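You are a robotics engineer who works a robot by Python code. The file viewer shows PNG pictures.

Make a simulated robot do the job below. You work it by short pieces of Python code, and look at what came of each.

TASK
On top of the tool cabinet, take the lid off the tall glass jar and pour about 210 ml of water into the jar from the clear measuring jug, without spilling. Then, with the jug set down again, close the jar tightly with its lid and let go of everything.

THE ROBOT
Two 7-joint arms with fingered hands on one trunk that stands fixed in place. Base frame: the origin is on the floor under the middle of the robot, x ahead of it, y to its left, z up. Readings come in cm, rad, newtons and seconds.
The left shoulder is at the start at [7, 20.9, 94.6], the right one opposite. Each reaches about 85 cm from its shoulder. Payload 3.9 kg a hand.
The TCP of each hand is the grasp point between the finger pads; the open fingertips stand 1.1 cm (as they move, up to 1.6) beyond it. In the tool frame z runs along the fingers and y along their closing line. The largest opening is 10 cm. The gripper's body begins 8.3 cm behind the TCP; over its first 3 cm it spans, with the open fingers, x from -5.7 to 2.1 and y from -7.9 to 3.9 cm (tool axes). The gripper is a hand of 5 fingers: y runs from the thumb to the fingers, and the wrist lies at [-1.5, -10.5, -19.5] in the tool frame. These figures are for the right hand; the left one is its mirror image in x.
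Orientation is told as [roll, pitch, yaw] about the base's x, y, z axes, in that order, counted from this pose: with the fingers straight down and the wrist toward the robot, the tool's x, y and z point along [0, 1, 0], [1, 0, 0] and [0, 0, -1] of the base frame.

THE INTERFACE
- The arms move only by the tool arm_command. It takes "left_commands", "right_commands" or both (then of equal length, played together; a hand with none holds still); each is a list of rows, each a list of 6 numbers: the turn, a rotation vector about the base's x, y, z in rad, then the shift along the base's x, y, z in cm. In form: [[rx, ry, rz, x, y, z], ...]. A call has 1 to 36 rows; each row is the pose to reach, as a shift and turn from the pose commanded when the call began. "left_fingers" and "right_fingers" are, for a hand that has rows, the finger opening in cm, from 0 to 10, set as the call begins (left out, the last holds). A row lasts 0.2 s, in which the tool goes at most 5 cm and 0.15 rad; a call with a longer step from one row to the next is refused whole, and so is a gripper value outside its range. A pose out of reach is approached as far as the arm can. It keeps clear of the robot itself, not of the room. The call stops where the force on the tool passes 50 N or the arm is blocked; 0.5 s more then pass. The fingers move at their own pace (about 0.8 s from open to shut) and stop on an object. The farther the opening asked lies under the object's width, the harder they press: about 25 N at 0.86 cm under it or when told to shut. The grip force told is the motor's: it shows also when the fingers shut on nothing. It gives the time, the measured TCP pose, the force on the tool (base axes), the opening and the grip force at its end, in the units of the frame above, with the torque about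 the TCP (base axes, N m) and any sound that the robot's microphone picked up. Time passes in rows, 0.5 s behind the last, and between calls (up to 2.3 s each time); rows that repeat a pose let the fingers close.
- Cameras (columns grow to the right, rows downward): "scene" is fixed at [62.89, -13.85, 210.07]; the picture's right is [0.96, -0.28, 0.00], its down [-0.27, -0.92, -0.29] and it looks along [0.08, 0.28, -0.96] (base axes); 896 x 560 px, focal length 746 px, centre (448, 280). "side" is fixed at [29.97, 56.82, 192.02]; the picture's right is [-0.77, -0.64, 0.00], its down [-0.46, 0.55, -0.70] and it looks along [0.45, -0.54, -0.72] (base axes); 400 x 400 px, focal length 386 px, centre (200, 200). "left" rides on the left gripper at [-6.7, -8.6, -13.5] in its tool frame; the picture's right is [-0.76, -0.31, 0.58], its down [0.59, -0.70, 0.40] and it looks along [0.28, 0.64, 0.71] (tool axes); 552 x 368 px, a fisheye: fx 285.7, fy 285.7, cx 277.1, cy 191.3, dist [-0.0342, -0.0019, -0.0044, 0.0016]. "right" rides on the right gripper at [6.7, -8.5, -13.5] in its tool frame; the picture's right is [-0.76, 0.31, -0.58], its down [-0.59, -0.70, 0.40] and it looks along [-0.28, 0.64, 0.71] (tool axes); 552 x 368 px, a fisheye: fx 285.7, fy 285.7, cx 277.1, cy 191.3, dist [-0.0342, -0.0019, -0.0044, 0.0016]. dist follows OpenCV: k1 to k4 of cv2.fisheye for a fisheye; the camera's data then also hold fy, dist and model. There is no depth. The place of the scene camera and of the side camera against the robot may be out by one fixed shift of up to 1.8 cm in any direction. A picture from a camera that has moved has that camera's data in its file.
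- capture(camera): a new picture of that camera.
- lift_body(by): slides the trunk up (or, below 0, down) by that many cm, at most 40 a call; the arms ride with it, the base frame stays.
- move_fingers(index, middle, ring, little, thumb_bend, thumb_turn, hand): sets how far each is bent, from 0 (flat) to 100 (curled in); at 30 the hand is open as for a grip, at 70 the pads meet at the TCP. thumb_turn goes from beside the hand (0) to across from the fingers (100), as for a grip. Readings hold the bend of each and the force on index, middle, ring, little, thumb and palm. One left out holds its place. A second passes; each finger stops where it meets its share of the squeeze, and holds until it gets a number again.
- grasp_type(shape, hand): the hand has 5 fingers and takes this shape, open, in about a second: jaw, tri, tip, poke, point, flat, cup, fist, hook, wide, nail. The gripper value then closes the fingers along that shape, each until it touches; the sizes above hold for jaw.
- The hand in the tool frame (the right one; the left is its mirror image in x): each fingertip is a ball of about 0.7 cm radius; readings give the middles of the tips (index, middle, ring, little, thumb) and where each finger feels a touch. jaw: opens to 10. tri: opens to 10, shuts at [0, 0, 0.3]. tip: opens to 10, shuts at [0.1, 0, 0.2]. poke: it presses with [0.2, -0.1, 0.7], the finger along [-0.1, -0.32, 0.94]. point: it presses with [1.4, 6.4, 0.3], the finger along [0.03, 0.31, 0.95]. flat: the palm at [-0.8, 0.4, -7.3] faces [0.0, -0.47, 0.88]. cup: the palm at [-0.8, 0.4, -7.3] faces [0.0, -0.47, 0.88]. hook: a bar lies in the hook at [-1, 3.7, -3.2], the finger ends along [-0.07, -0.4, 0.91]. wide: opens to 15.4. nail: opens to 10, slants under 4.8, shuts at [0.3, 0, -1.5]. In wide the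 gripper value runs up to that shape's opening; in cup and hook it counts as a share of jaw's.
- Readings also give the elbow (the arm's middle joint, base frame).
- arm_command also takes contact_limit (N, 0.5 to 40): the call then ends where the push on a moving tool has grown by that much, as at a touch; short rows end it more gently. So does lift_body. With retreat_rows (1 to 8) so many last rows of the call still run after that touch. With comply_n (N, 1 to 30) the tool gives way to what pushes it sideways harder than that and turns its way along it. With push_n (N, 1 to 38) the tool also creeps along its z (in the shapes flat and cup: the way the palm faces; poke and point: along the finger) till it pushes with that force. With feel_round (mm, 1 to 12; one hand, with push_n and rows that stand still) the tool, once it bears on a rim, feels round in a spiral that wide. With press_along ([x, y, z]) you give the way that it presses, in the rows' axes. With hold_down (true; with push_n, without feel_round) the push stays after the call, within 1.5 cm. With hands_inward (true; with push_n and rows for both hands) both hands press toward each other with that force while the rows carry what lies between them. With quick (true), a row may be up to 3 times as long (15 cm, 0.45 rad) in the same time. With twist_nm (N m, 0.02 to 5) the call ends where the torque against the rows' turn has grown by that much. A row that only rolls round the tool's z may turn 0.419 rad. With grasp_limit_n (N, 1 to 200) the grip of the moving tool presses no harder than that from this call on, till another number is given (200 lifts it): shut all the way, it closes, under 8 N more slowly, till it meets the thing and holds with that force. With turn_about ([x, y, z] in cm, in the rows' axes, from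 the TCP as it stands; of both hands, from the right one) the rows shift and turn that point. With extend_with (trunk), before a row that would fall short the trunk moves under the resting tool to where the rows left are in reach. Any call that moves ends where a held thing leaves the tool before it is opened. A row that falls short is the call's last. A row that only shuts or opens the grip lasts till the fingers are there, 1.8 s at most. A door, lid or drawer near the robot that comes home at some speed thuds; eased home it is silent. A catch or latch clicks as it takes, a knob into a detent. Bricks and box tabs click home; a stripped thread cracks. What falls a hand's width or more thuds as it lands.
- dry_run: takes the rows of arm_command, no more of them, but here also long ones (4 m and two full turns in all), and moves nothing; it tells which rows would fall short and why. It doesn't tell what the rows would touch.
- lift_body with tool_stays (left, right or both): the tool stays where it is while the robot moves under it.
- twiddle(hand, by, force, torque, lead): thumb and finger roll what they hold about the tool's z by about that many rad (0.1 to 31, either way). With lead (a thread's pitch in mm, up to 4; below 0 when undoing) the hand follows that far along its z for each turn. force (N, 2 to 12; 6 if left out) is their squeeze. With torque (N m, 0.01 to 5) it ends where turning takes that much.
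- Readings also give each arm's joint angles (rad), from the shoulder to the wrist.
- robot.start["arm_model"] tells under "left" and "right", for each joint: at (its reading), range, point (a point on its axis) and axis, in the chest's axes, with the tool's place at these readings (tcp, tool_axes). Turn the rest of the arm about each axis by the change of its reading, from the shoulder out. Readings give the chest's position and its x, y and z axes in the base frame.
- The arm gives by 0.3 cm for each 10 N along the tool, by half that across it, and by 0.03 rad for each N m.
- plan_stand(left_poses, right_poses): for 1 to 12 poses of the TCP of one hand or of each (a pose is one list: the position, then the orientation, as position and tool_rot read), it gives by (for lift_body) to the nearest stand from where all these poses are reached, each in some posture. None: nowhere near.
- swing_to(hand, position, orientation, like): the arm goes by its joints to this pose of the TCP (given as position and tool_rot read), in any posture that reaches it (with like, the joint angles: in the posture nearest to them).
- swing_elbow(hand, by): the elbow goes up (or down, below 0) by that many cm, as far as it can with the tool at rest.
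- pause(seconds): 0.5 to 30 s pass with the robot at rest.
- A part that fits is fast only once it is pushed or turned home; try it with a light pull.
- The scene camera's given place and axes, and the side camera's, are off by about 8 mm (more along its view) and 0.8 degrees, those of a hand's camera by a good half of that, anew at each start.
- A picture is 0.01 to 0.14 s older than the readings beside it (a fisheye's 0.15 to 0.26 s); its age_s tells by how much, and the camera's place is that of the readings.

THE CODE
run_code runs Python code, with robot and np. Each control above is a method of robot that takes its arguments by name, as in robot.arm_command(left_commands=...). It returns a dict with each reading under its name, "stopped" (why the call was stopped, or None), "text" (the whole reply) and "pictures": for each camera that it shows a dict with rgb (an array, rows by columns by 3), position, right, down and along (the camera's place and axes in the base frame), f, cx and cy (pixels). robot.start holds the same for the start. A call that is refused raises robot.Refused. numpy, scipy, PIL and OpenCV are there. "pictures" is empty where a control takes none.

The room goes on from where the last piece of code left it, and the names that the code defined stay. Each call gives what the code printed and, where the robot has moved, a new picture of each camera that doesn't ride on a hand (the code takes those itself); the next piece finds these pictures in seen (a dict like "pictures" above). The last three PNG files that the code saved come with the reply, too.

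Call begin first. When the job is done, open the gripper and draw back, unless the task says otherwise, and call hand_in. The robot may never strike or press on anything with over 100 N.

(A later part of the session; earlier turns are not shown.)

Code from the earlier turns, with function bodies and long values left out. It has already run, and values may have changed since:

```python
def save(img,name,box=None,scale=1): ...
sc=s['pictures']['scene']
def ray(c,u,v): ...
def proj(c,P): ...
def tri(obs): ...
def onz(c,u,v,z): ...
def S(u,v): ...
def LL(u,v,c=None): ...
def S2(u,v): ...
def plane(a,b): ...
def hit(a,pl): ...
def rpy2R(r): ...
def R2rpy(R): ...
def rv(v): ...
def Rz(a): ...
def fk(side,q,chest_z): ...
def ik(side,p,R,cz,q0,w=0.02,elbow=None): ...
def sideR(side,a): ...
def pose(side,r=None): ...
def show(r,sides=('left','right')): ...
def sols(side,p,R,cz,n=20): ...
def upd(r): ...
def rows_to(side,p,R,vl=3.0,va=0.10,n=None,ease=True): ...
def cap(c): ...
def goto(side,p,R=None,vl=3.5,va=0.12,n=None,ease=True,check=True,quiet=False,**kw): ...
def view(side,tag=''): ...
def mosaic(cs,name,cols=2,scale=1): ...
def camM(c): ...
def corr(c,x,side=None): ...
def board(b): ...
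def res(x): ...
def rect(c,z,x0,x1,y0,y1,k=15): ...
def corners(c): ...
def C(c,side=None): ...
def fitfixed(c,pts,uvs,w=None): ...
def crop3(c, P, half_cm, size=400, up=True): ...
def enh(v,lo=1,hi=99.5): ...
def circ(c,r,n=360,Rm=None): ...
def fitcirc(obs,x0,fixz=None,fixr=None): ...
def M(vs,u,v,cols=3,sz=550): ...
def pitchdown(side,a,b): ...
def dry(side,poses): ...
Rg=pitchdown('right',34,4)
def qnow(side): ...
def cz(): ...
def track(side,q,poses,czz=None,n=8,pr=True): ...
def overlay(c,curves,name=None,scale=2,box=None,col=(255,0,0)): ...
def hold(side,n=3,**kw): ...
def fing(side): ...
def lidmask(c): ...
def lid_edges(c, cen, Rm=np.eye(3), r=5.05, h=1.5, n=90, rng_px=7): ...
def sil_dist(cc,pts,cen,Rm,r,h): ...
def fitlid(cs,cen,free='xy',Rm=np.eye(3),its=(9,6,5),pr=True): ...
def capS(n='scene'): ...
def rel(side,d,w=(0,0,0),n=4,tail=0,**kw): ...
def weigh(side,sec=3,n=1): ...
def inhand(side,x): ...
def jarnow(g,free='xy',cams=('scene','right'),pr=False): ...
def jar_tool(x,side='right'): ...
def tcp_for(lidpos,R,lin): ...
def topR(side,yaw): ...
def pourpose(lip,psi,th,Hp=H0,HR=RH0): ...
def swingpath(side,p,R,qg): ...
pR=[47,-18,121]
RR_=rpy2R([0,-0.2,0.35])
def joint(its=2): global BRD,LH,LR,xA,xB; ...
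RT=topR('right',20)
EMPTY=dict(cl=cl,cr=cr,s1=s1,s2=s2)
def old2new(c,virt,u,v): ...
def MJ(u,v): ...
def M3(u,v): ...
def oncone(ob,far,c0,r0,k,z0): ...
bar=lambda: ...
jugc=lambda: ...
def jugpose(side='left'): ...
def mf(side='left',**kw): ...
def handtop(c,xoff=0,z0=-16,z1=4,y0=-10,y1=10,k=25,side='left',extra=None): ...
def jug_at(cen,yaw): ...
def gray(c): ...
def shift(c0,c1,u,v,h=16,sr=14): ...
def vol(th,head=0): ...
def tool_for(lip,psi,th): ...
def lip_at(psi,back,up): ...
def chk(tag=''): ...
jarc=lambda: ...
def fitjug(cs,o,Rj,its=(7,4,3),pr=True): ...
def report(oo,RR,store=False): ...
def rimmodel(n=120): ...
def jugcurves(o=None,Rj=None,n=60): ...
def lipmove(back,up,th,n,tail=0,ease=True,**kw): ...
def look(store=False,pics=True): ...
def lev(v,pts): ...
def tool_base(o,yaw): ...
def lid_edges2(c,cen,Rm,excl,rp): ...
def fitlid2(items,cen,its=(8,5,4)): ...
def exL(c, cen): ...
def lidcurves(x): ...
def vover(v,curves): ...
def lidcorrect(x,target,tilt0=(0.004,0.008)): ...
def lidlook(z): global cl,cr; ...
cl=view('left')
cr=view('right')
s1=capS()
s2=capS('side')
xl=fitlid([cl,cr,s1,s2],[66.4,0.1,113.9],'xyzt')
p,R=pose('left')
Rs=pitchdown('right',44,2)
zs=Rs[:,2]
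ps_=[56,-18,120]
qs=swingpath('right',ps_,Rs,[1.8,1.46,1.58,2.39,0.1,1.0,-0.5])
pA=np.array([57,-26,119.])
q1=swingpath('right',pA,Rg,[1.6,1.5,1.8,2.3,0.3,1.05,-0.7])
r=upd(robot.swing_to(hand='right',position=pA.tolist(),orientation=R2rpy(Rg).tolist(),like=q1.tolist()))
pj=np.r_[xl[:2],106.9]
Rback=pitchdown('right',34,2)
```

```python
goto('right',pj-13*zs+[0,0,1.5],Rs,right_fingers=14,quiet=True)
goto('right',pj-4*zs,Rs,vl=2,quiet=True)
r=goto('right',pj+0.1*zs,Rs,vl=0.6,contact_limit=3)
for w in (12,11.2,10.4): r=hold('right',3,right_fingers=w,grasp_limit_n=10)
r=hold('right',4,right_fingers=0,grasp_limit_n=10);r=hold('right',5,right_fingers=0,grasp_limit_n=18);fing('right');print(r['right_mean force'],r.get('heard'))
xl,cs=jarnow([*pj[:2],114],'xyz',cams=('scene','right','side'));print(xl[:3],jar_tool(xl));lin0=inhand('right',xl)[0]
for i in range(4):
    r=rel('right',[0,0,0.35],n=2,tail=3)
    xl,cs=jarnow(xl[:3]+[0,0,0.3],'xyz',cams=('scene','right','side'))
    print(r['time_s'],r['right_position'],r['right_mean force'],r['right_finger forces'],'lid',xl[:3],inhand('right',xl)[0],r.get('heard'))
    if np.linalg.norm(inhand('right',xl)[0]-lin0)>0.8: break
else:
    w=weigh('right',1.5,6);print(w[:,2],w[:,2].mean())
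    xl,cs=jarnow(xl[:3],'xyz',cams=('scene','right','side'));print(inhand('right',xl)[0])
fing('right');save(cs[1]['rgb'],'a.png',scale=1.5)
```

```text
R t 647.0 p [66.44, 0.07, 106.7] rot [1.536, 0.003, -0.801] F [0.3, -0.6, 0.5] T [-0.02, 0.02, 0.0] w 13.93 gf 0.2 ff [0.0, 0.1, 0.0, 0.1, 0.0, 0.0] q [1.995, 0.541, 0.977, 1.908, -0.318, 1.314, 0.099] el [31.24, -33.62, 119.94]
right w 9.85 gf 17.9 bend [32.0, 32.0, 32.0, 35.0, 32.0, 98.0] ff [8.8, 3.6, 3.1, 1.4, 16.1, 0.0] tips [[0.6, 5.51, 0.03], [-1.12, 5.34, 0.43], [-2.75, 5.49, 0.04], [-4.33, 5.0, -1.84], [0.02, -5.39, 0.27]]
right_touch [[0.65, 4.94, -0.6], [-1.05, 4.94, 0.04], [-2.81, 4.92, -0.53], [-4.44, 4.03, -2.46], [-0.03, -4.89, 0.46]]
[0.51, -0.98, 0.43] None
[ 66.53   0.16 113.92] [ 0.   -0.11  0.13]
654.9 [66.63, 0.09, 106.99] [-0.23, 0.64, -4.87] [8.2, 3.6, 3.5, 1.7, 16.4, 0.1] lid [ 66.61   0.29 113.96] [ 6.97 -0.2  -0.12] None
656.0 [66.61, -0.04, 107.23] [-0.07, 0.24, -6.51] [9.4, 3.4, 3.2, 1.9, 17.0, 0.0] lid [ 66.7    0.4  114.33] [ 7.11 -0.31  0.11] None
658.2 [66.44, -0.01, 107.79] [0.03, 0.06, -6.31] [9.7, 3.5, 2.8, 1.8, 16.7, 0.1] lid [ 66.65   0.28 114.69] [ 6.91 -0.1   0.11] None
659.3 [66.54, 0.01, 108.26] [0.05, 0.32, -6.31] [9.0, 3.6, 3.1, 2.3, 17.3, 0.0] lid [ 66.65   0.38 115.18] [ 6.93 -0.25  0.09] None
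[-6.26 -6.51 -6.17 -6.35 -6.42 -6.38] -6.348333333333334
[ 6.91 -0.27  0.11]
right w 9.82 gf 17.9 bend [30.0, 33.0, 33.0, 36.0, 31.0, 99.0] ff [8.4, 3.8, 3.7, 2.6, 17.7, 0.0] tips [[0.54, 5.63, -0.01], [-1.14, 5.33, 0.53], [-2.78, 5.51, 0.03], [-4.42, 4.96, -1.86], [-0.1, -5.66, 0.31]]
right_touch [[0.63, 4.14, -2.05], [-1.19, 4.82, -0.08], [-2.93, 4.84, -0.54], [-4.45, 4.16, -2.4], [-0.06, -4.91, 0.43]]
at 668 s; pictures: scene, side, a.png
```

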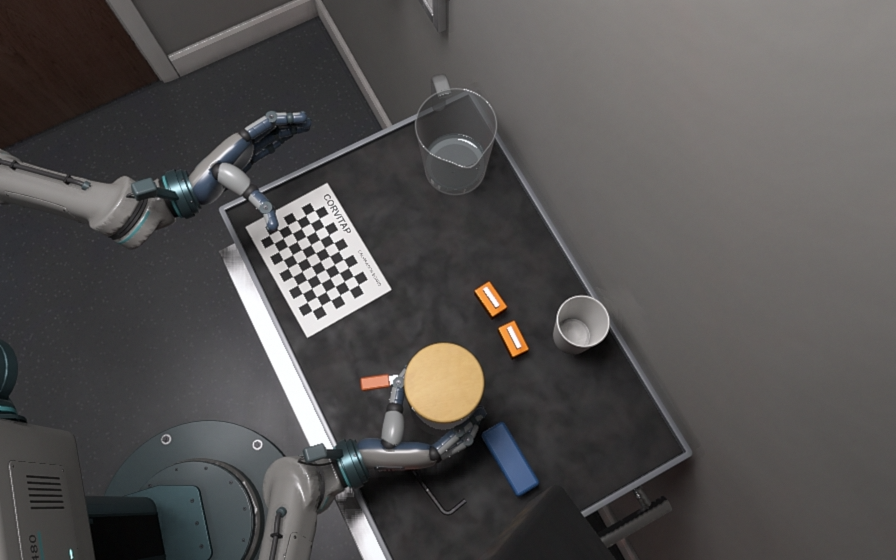

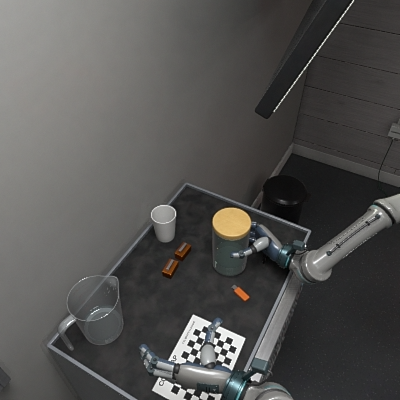

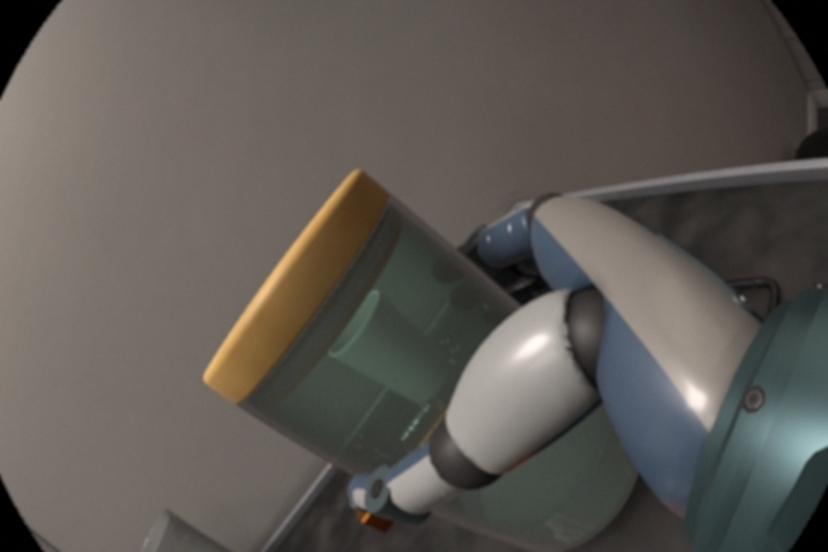

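```python
p,R=pose('right');lid_in=inhand('right',xl)[0]
goto('right',tcp_for([*xl[:2],117.5],R,lid_in),R,vl=0.7)
Rb=Rz(-10)@R
goto('right',tcp_for([87.7,-12.3,117.5],Rb,lid_in),Rb,vl=1.5)
xl,cs=jarnow([87.7,-12.3,117.5],'xyz',cams=('scene','right','side'));print(xl[:3],inhand('right',xl)[0])
r=rel('right',[0,0,-2.6],n=7,tail=1);show(r,('right',))
wj=weigh('right',1.0,14);print(wj[:,2],wj[:,2].mean())
xl,cs=jarnow([87.7,-12.3,114.9],'xyz',cams=('scene','right','side'));print(xl[:3],inhand('right',xl)[0])
for i in range(8):
    r=rel('right',[0,0,-0.25],n=2,tail=3);print(r['right_position'],r['right_mean force'],r['right_ft_torque'],r.get('heard'))
    if r['right_mean force'][2]>-0.8: break
```

```text
R t 670.0 p [66.62, 0.04, 110.58] rot [1.535, 0.008, -0.804] F [-0.1, 0.6, -5.9] T [-0.01, -0.01, -0.03] w 9.82 gf 18.1 ff [8.5, 3.8, 4.0, 2.1, 17.7, 0.1] q [2.068, 0.56, 1.011, 1.92, -0.209, 1.274, 0.049] el [30.37, -33.87, 121.58]
R t 675.2 p [87.35, -12.71, 110.4] rot [1.534, 0.008, -0.975] F [-0.2, 0.4, -5.4] T [-0.05, 0.0, 0.01] w 9.85 gf 18.4 ff [8.2, 3.8, 3.5, 2.2, 17.3, 0.1] q [1.799, 0.34, 1.051, 0.935, -0.003, 0.654, 0.164] el [34.92, -28.08, 115.64]
[ 87.43 -12.31 117.46] [ 7.06 -0.35  0.03]
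R t 677.0 p [87.52, -12.6, 107.86] rot [1.535, 0.009, -0.976] F [-0.4, -0.2, -6.6] T [-0.01, -0.03, -0.01] w 9.85 gf 18.1 ff [7.7, 4.5, 3.6, 2.5, 17.7, 0.0] q [1.752, 0.333, 1.049, 0.918, -0.08, 0.667, 0.227] el [34.91, -27.92, 114.4]
[-6.28 -6.44 -6.6  -6.28 -6.34 -6.09 -6.31 -6.61 -6.7  -6.61 -6.57 -5.89 -6.2  -6.54] -6.3900000000000015
[ 87.58 -12.36 114.88] [ 6.91 -0.31  0.08]
[87.54, -12.76, 107.58] [-0.09, 0.27, -6.49] [-0.02, 0.0, 0.01] None
[87.41, -12.68, 107.38] [0.09, 0.47, -6.11] [-0.02, 0.08, -0.01] None
[87.4, -12.65, 107.11] [0.12, 0.12, -6.54] [0.0, 0.02, 0.02] None
[87.38, -12.64, 107.09] [-0.11, -0.25, -5.0] [-0.02, -0.02, 0.02] None
[87.31, -12.65, 106.88] [-0.61, -0.08, -2.65] [-0.11, -0.08, 0.03] None
[87.25, -12.6, 106.88] [-0.63, 1.05, 2.0] [-0.26, -0.19, -0.01] None
at 698 s; pictures: scene, side
```

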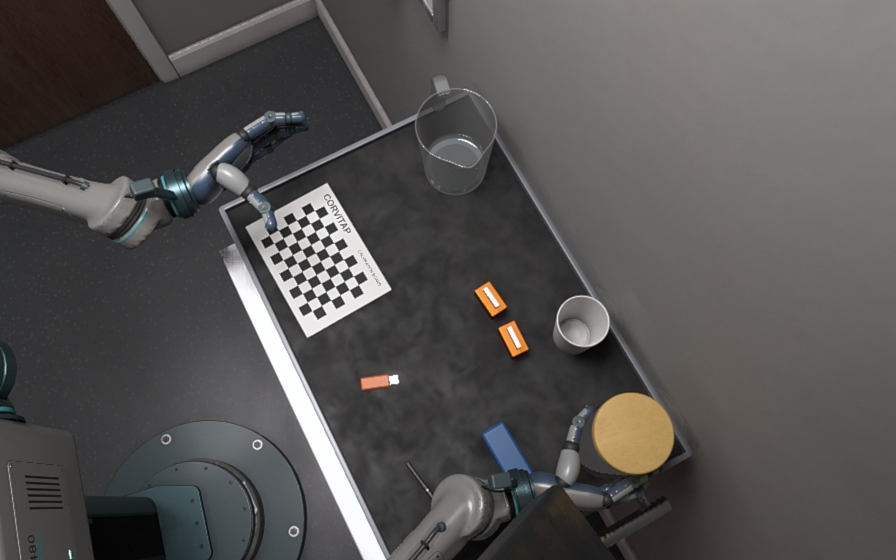

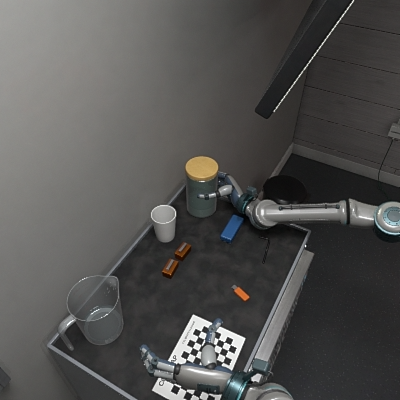

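```python
r=hold('right',3,right_fingers=0,grasp_limit_n=6);print(r['right_mean force'],r.get('heard'))
r=hold('right',4,right_fingers=14,grasp_limit_n=20);print(r['right_mean force'],r.get('heard'))
p,R=pose('right');r=rel('right',-4*R[:,2],n=8,contact_limit=3);show(r,('right',))
w0=weigh('right',5,3);print('zero',w0[:,2],w0[:,2].mean())
goto('right',[74,-21,109],pitchdown('right',30,12),vl=2,quiet=True)
goto('right',[70,-21,108],pitchdown('right',42,25),vl=2,quiet=True)
cr=view('right');s1=capS();s2=capS('side')
xl=fitlid([cr,s1,s2],[87.7,-12.3,113.97],'xyzt')
vj=crop3(cr,[*xl[:2],105],11,1000);save(enh(vj)['rgb'],'a.png')
box=(330,270,570,490)
mosaic([enh({'rgb':overlay(EMPTY['s1'],[],None,3.4,box)},1,85),enh({'rgb':overlay(s1,[],None,3.4,box)},1,85)],'b.png')
```

```text
[-0.22, 0.41, 2.62] None
[-0.34, -0.18, 0.14] None
R t 704.0 p [84.06, -14.98, 106.47] rot [1.539, 0.003, -0.979] F [-0.6, 0.1, 0.7] T [0.0, -0.02, 0.04] w 14.15 gf 0.0 ff [0.0, 0.1, 0.0, 0.0, 0.1, 0.0] q [1.78, 0.499, 1.051, 1.178, -0.209, 0.789, 0.234] el [33.35, -32.75, 114.75]
zero [ 0.01  0.03 -0.07] -0.010000000000000002
lid [87.245, -12.333, 113.851, 0.0, -0.003, 4.928, 1.495] n [83, 90, 90] mad 0.23
at 723 s; pictures: scene, side, a.png, b.png
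```

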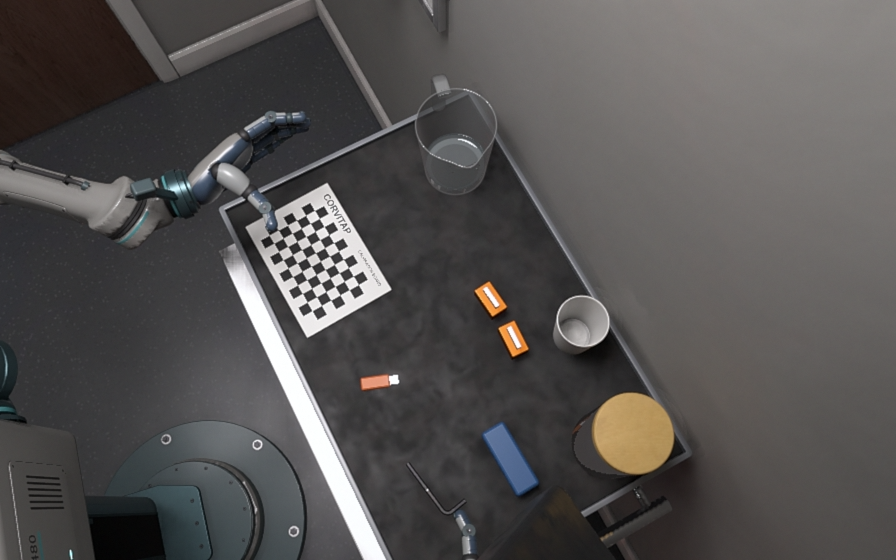

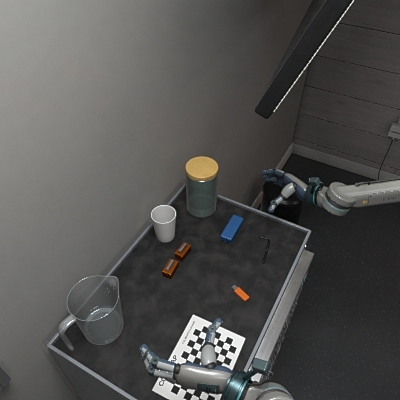

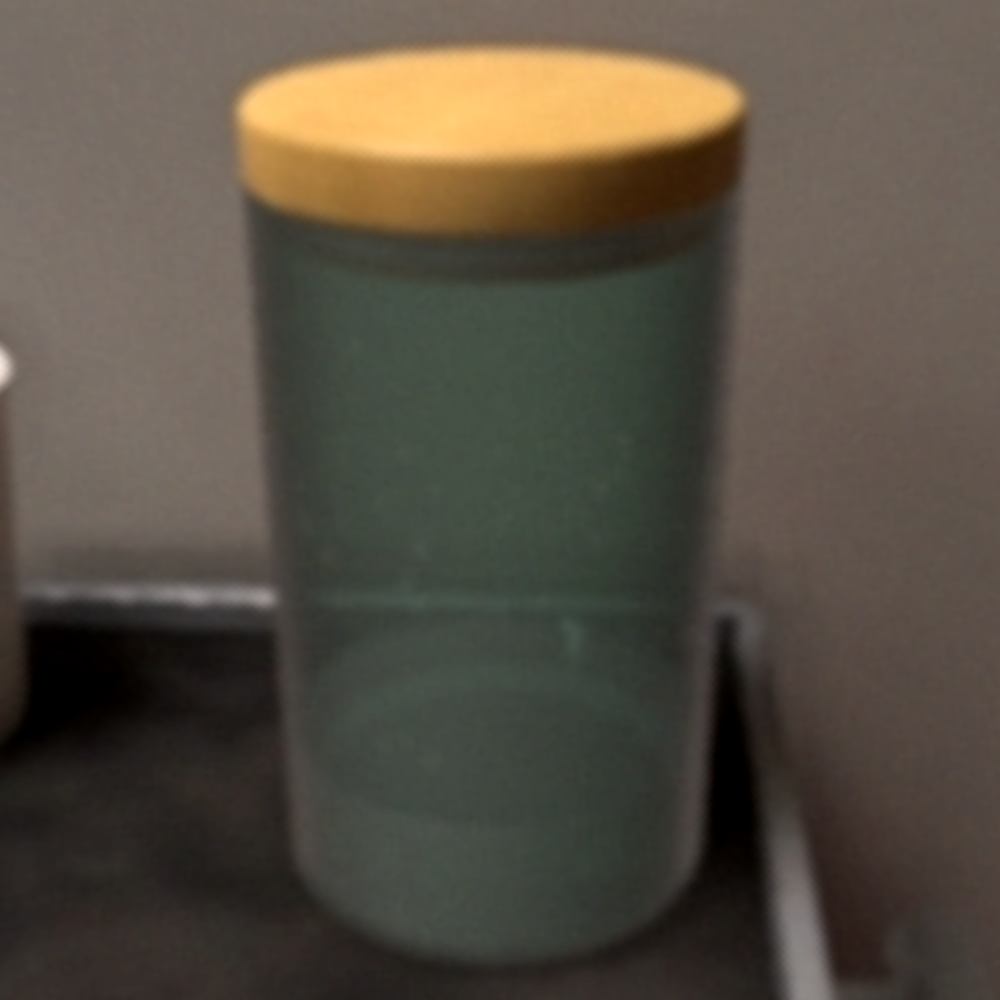

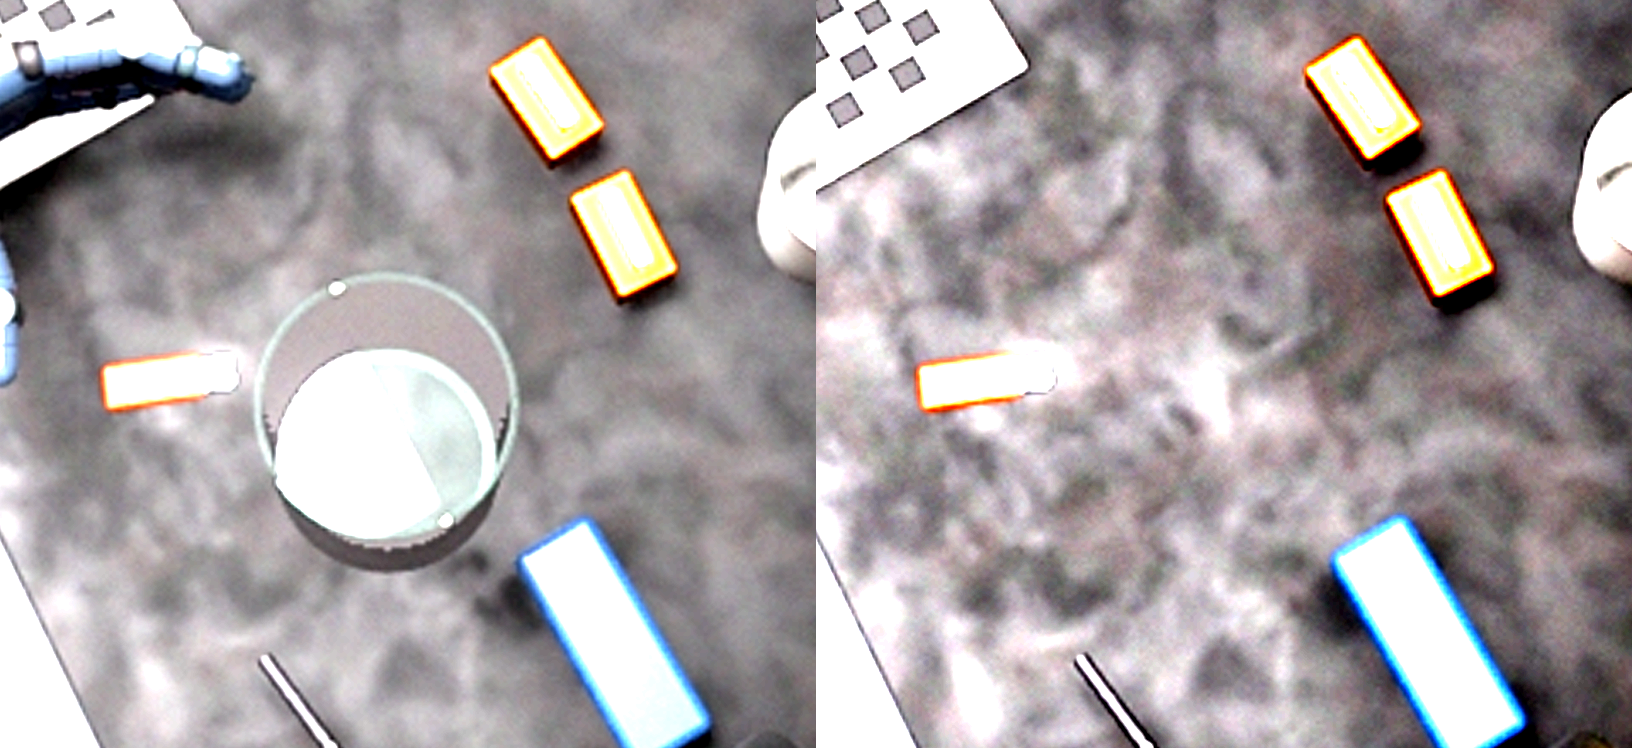

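```python
goto('right',[56,-26,118],pitchdown('right',34,10),vl=2.5)
goto('left',[52,36,121],pitchdown('left',-25,10),vl=2.5)
r=upd(robot.pause(seconds=2));print(r.get('heard'),r['left_grip_width'],r['right_grip_width'])
s1=capS()
mosaic([np.asarray(sc['rgb'])[50:560,200:720],np.asarray(s1['rgb'])[50:560,200:720]],'a.png',scale=1.5)
fitlid([s1,capS('side'),view('right')],[87.3,-12.3,113.97],'xyzt');
```

```text
R t 725.8 p [56.03, -26.15, 118.01] rot [1.39, -0.004, -0.976] F [0.5, -0.5, -0.2] T [-0.01, 0.01, -0.02] w 14.15 gf 0.0 ff [0.1, 0.1, 0.0, 0.0, 0.1, 0.0] q [2.779, 1.604, 0.707, 2.363, 0.309, 1.108, -0.85] el [9.35, -49.95, 110.84]
L t 727.0 p [51.85, 36.0, 120.98] rot [-1.398, -0.001, 1.136] F [0.5, 0.5, 0.2] T [0.01, 0.01, -0.04] w 14.02 gf 0.0 ff [0.0, 0.0, 0.0, 0.0, 0.1, 0.0] q [1.93, 1.831, 1.695, 2.372, 0.478, 1.115, -1.014] el [2.7, 49.58, 109.4]
None 14.02 14.15
lid [87.191, -12.34, 114.085, 0.002, -0.003, 4.928, 1.495] n [90, 90, 90] mad 0.22
at 730 s; pictures: scene, side, a.png
```

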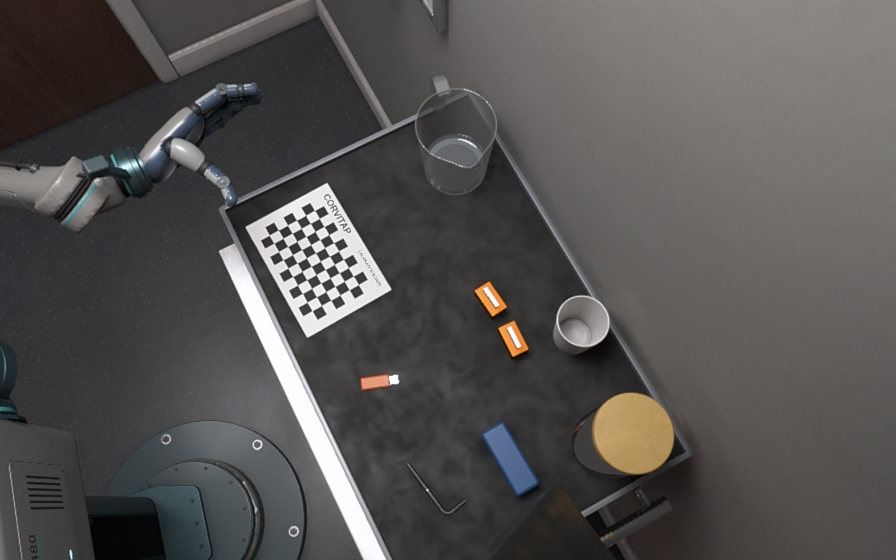

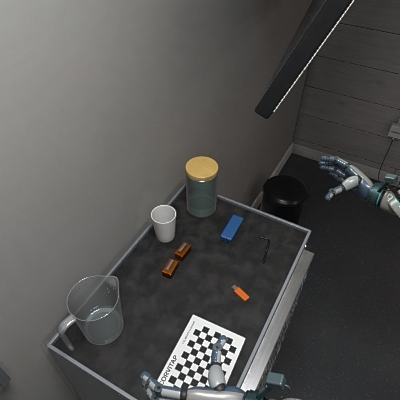

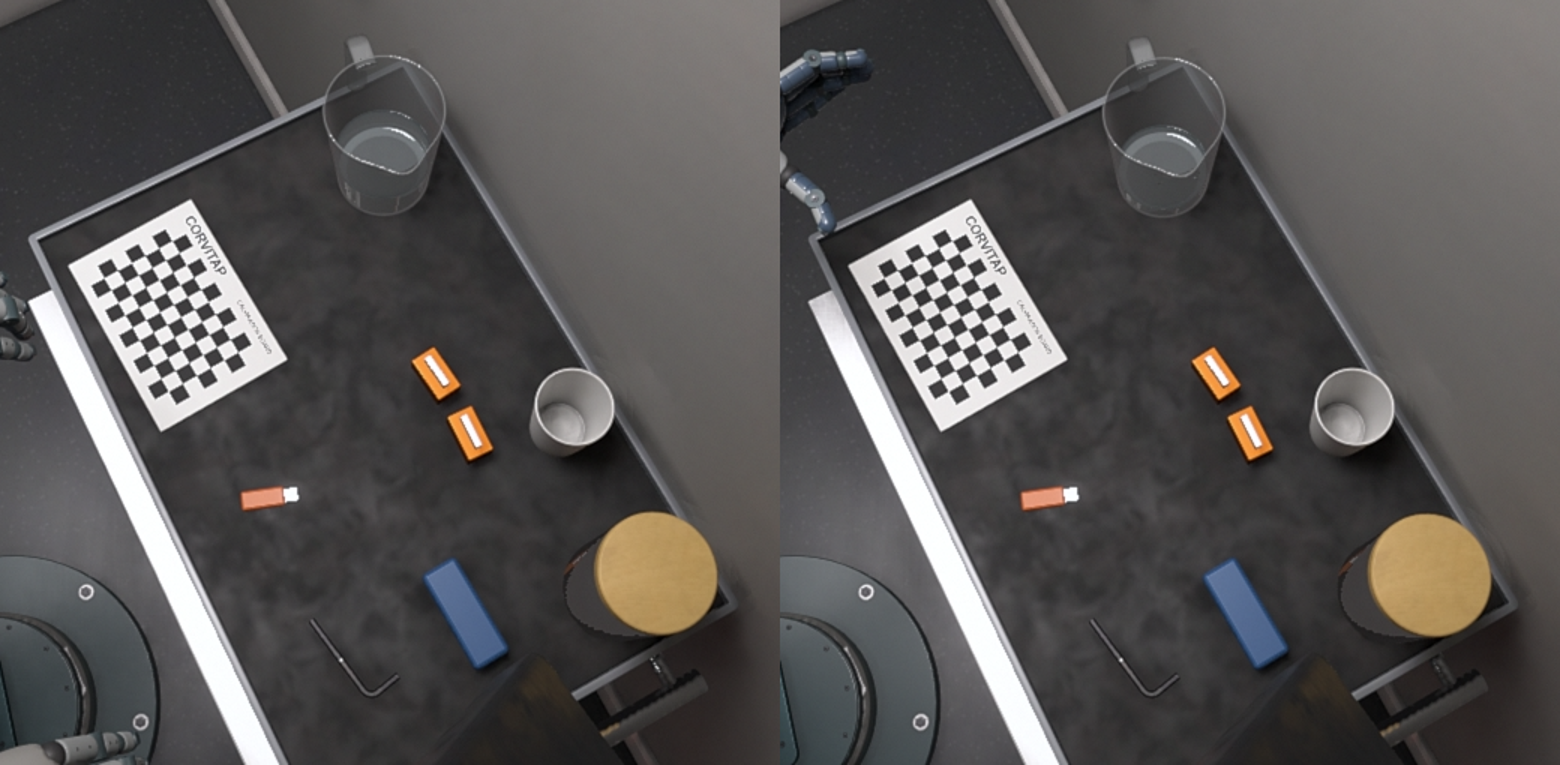

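Request:
hand_in()

```text
Handed in.
```

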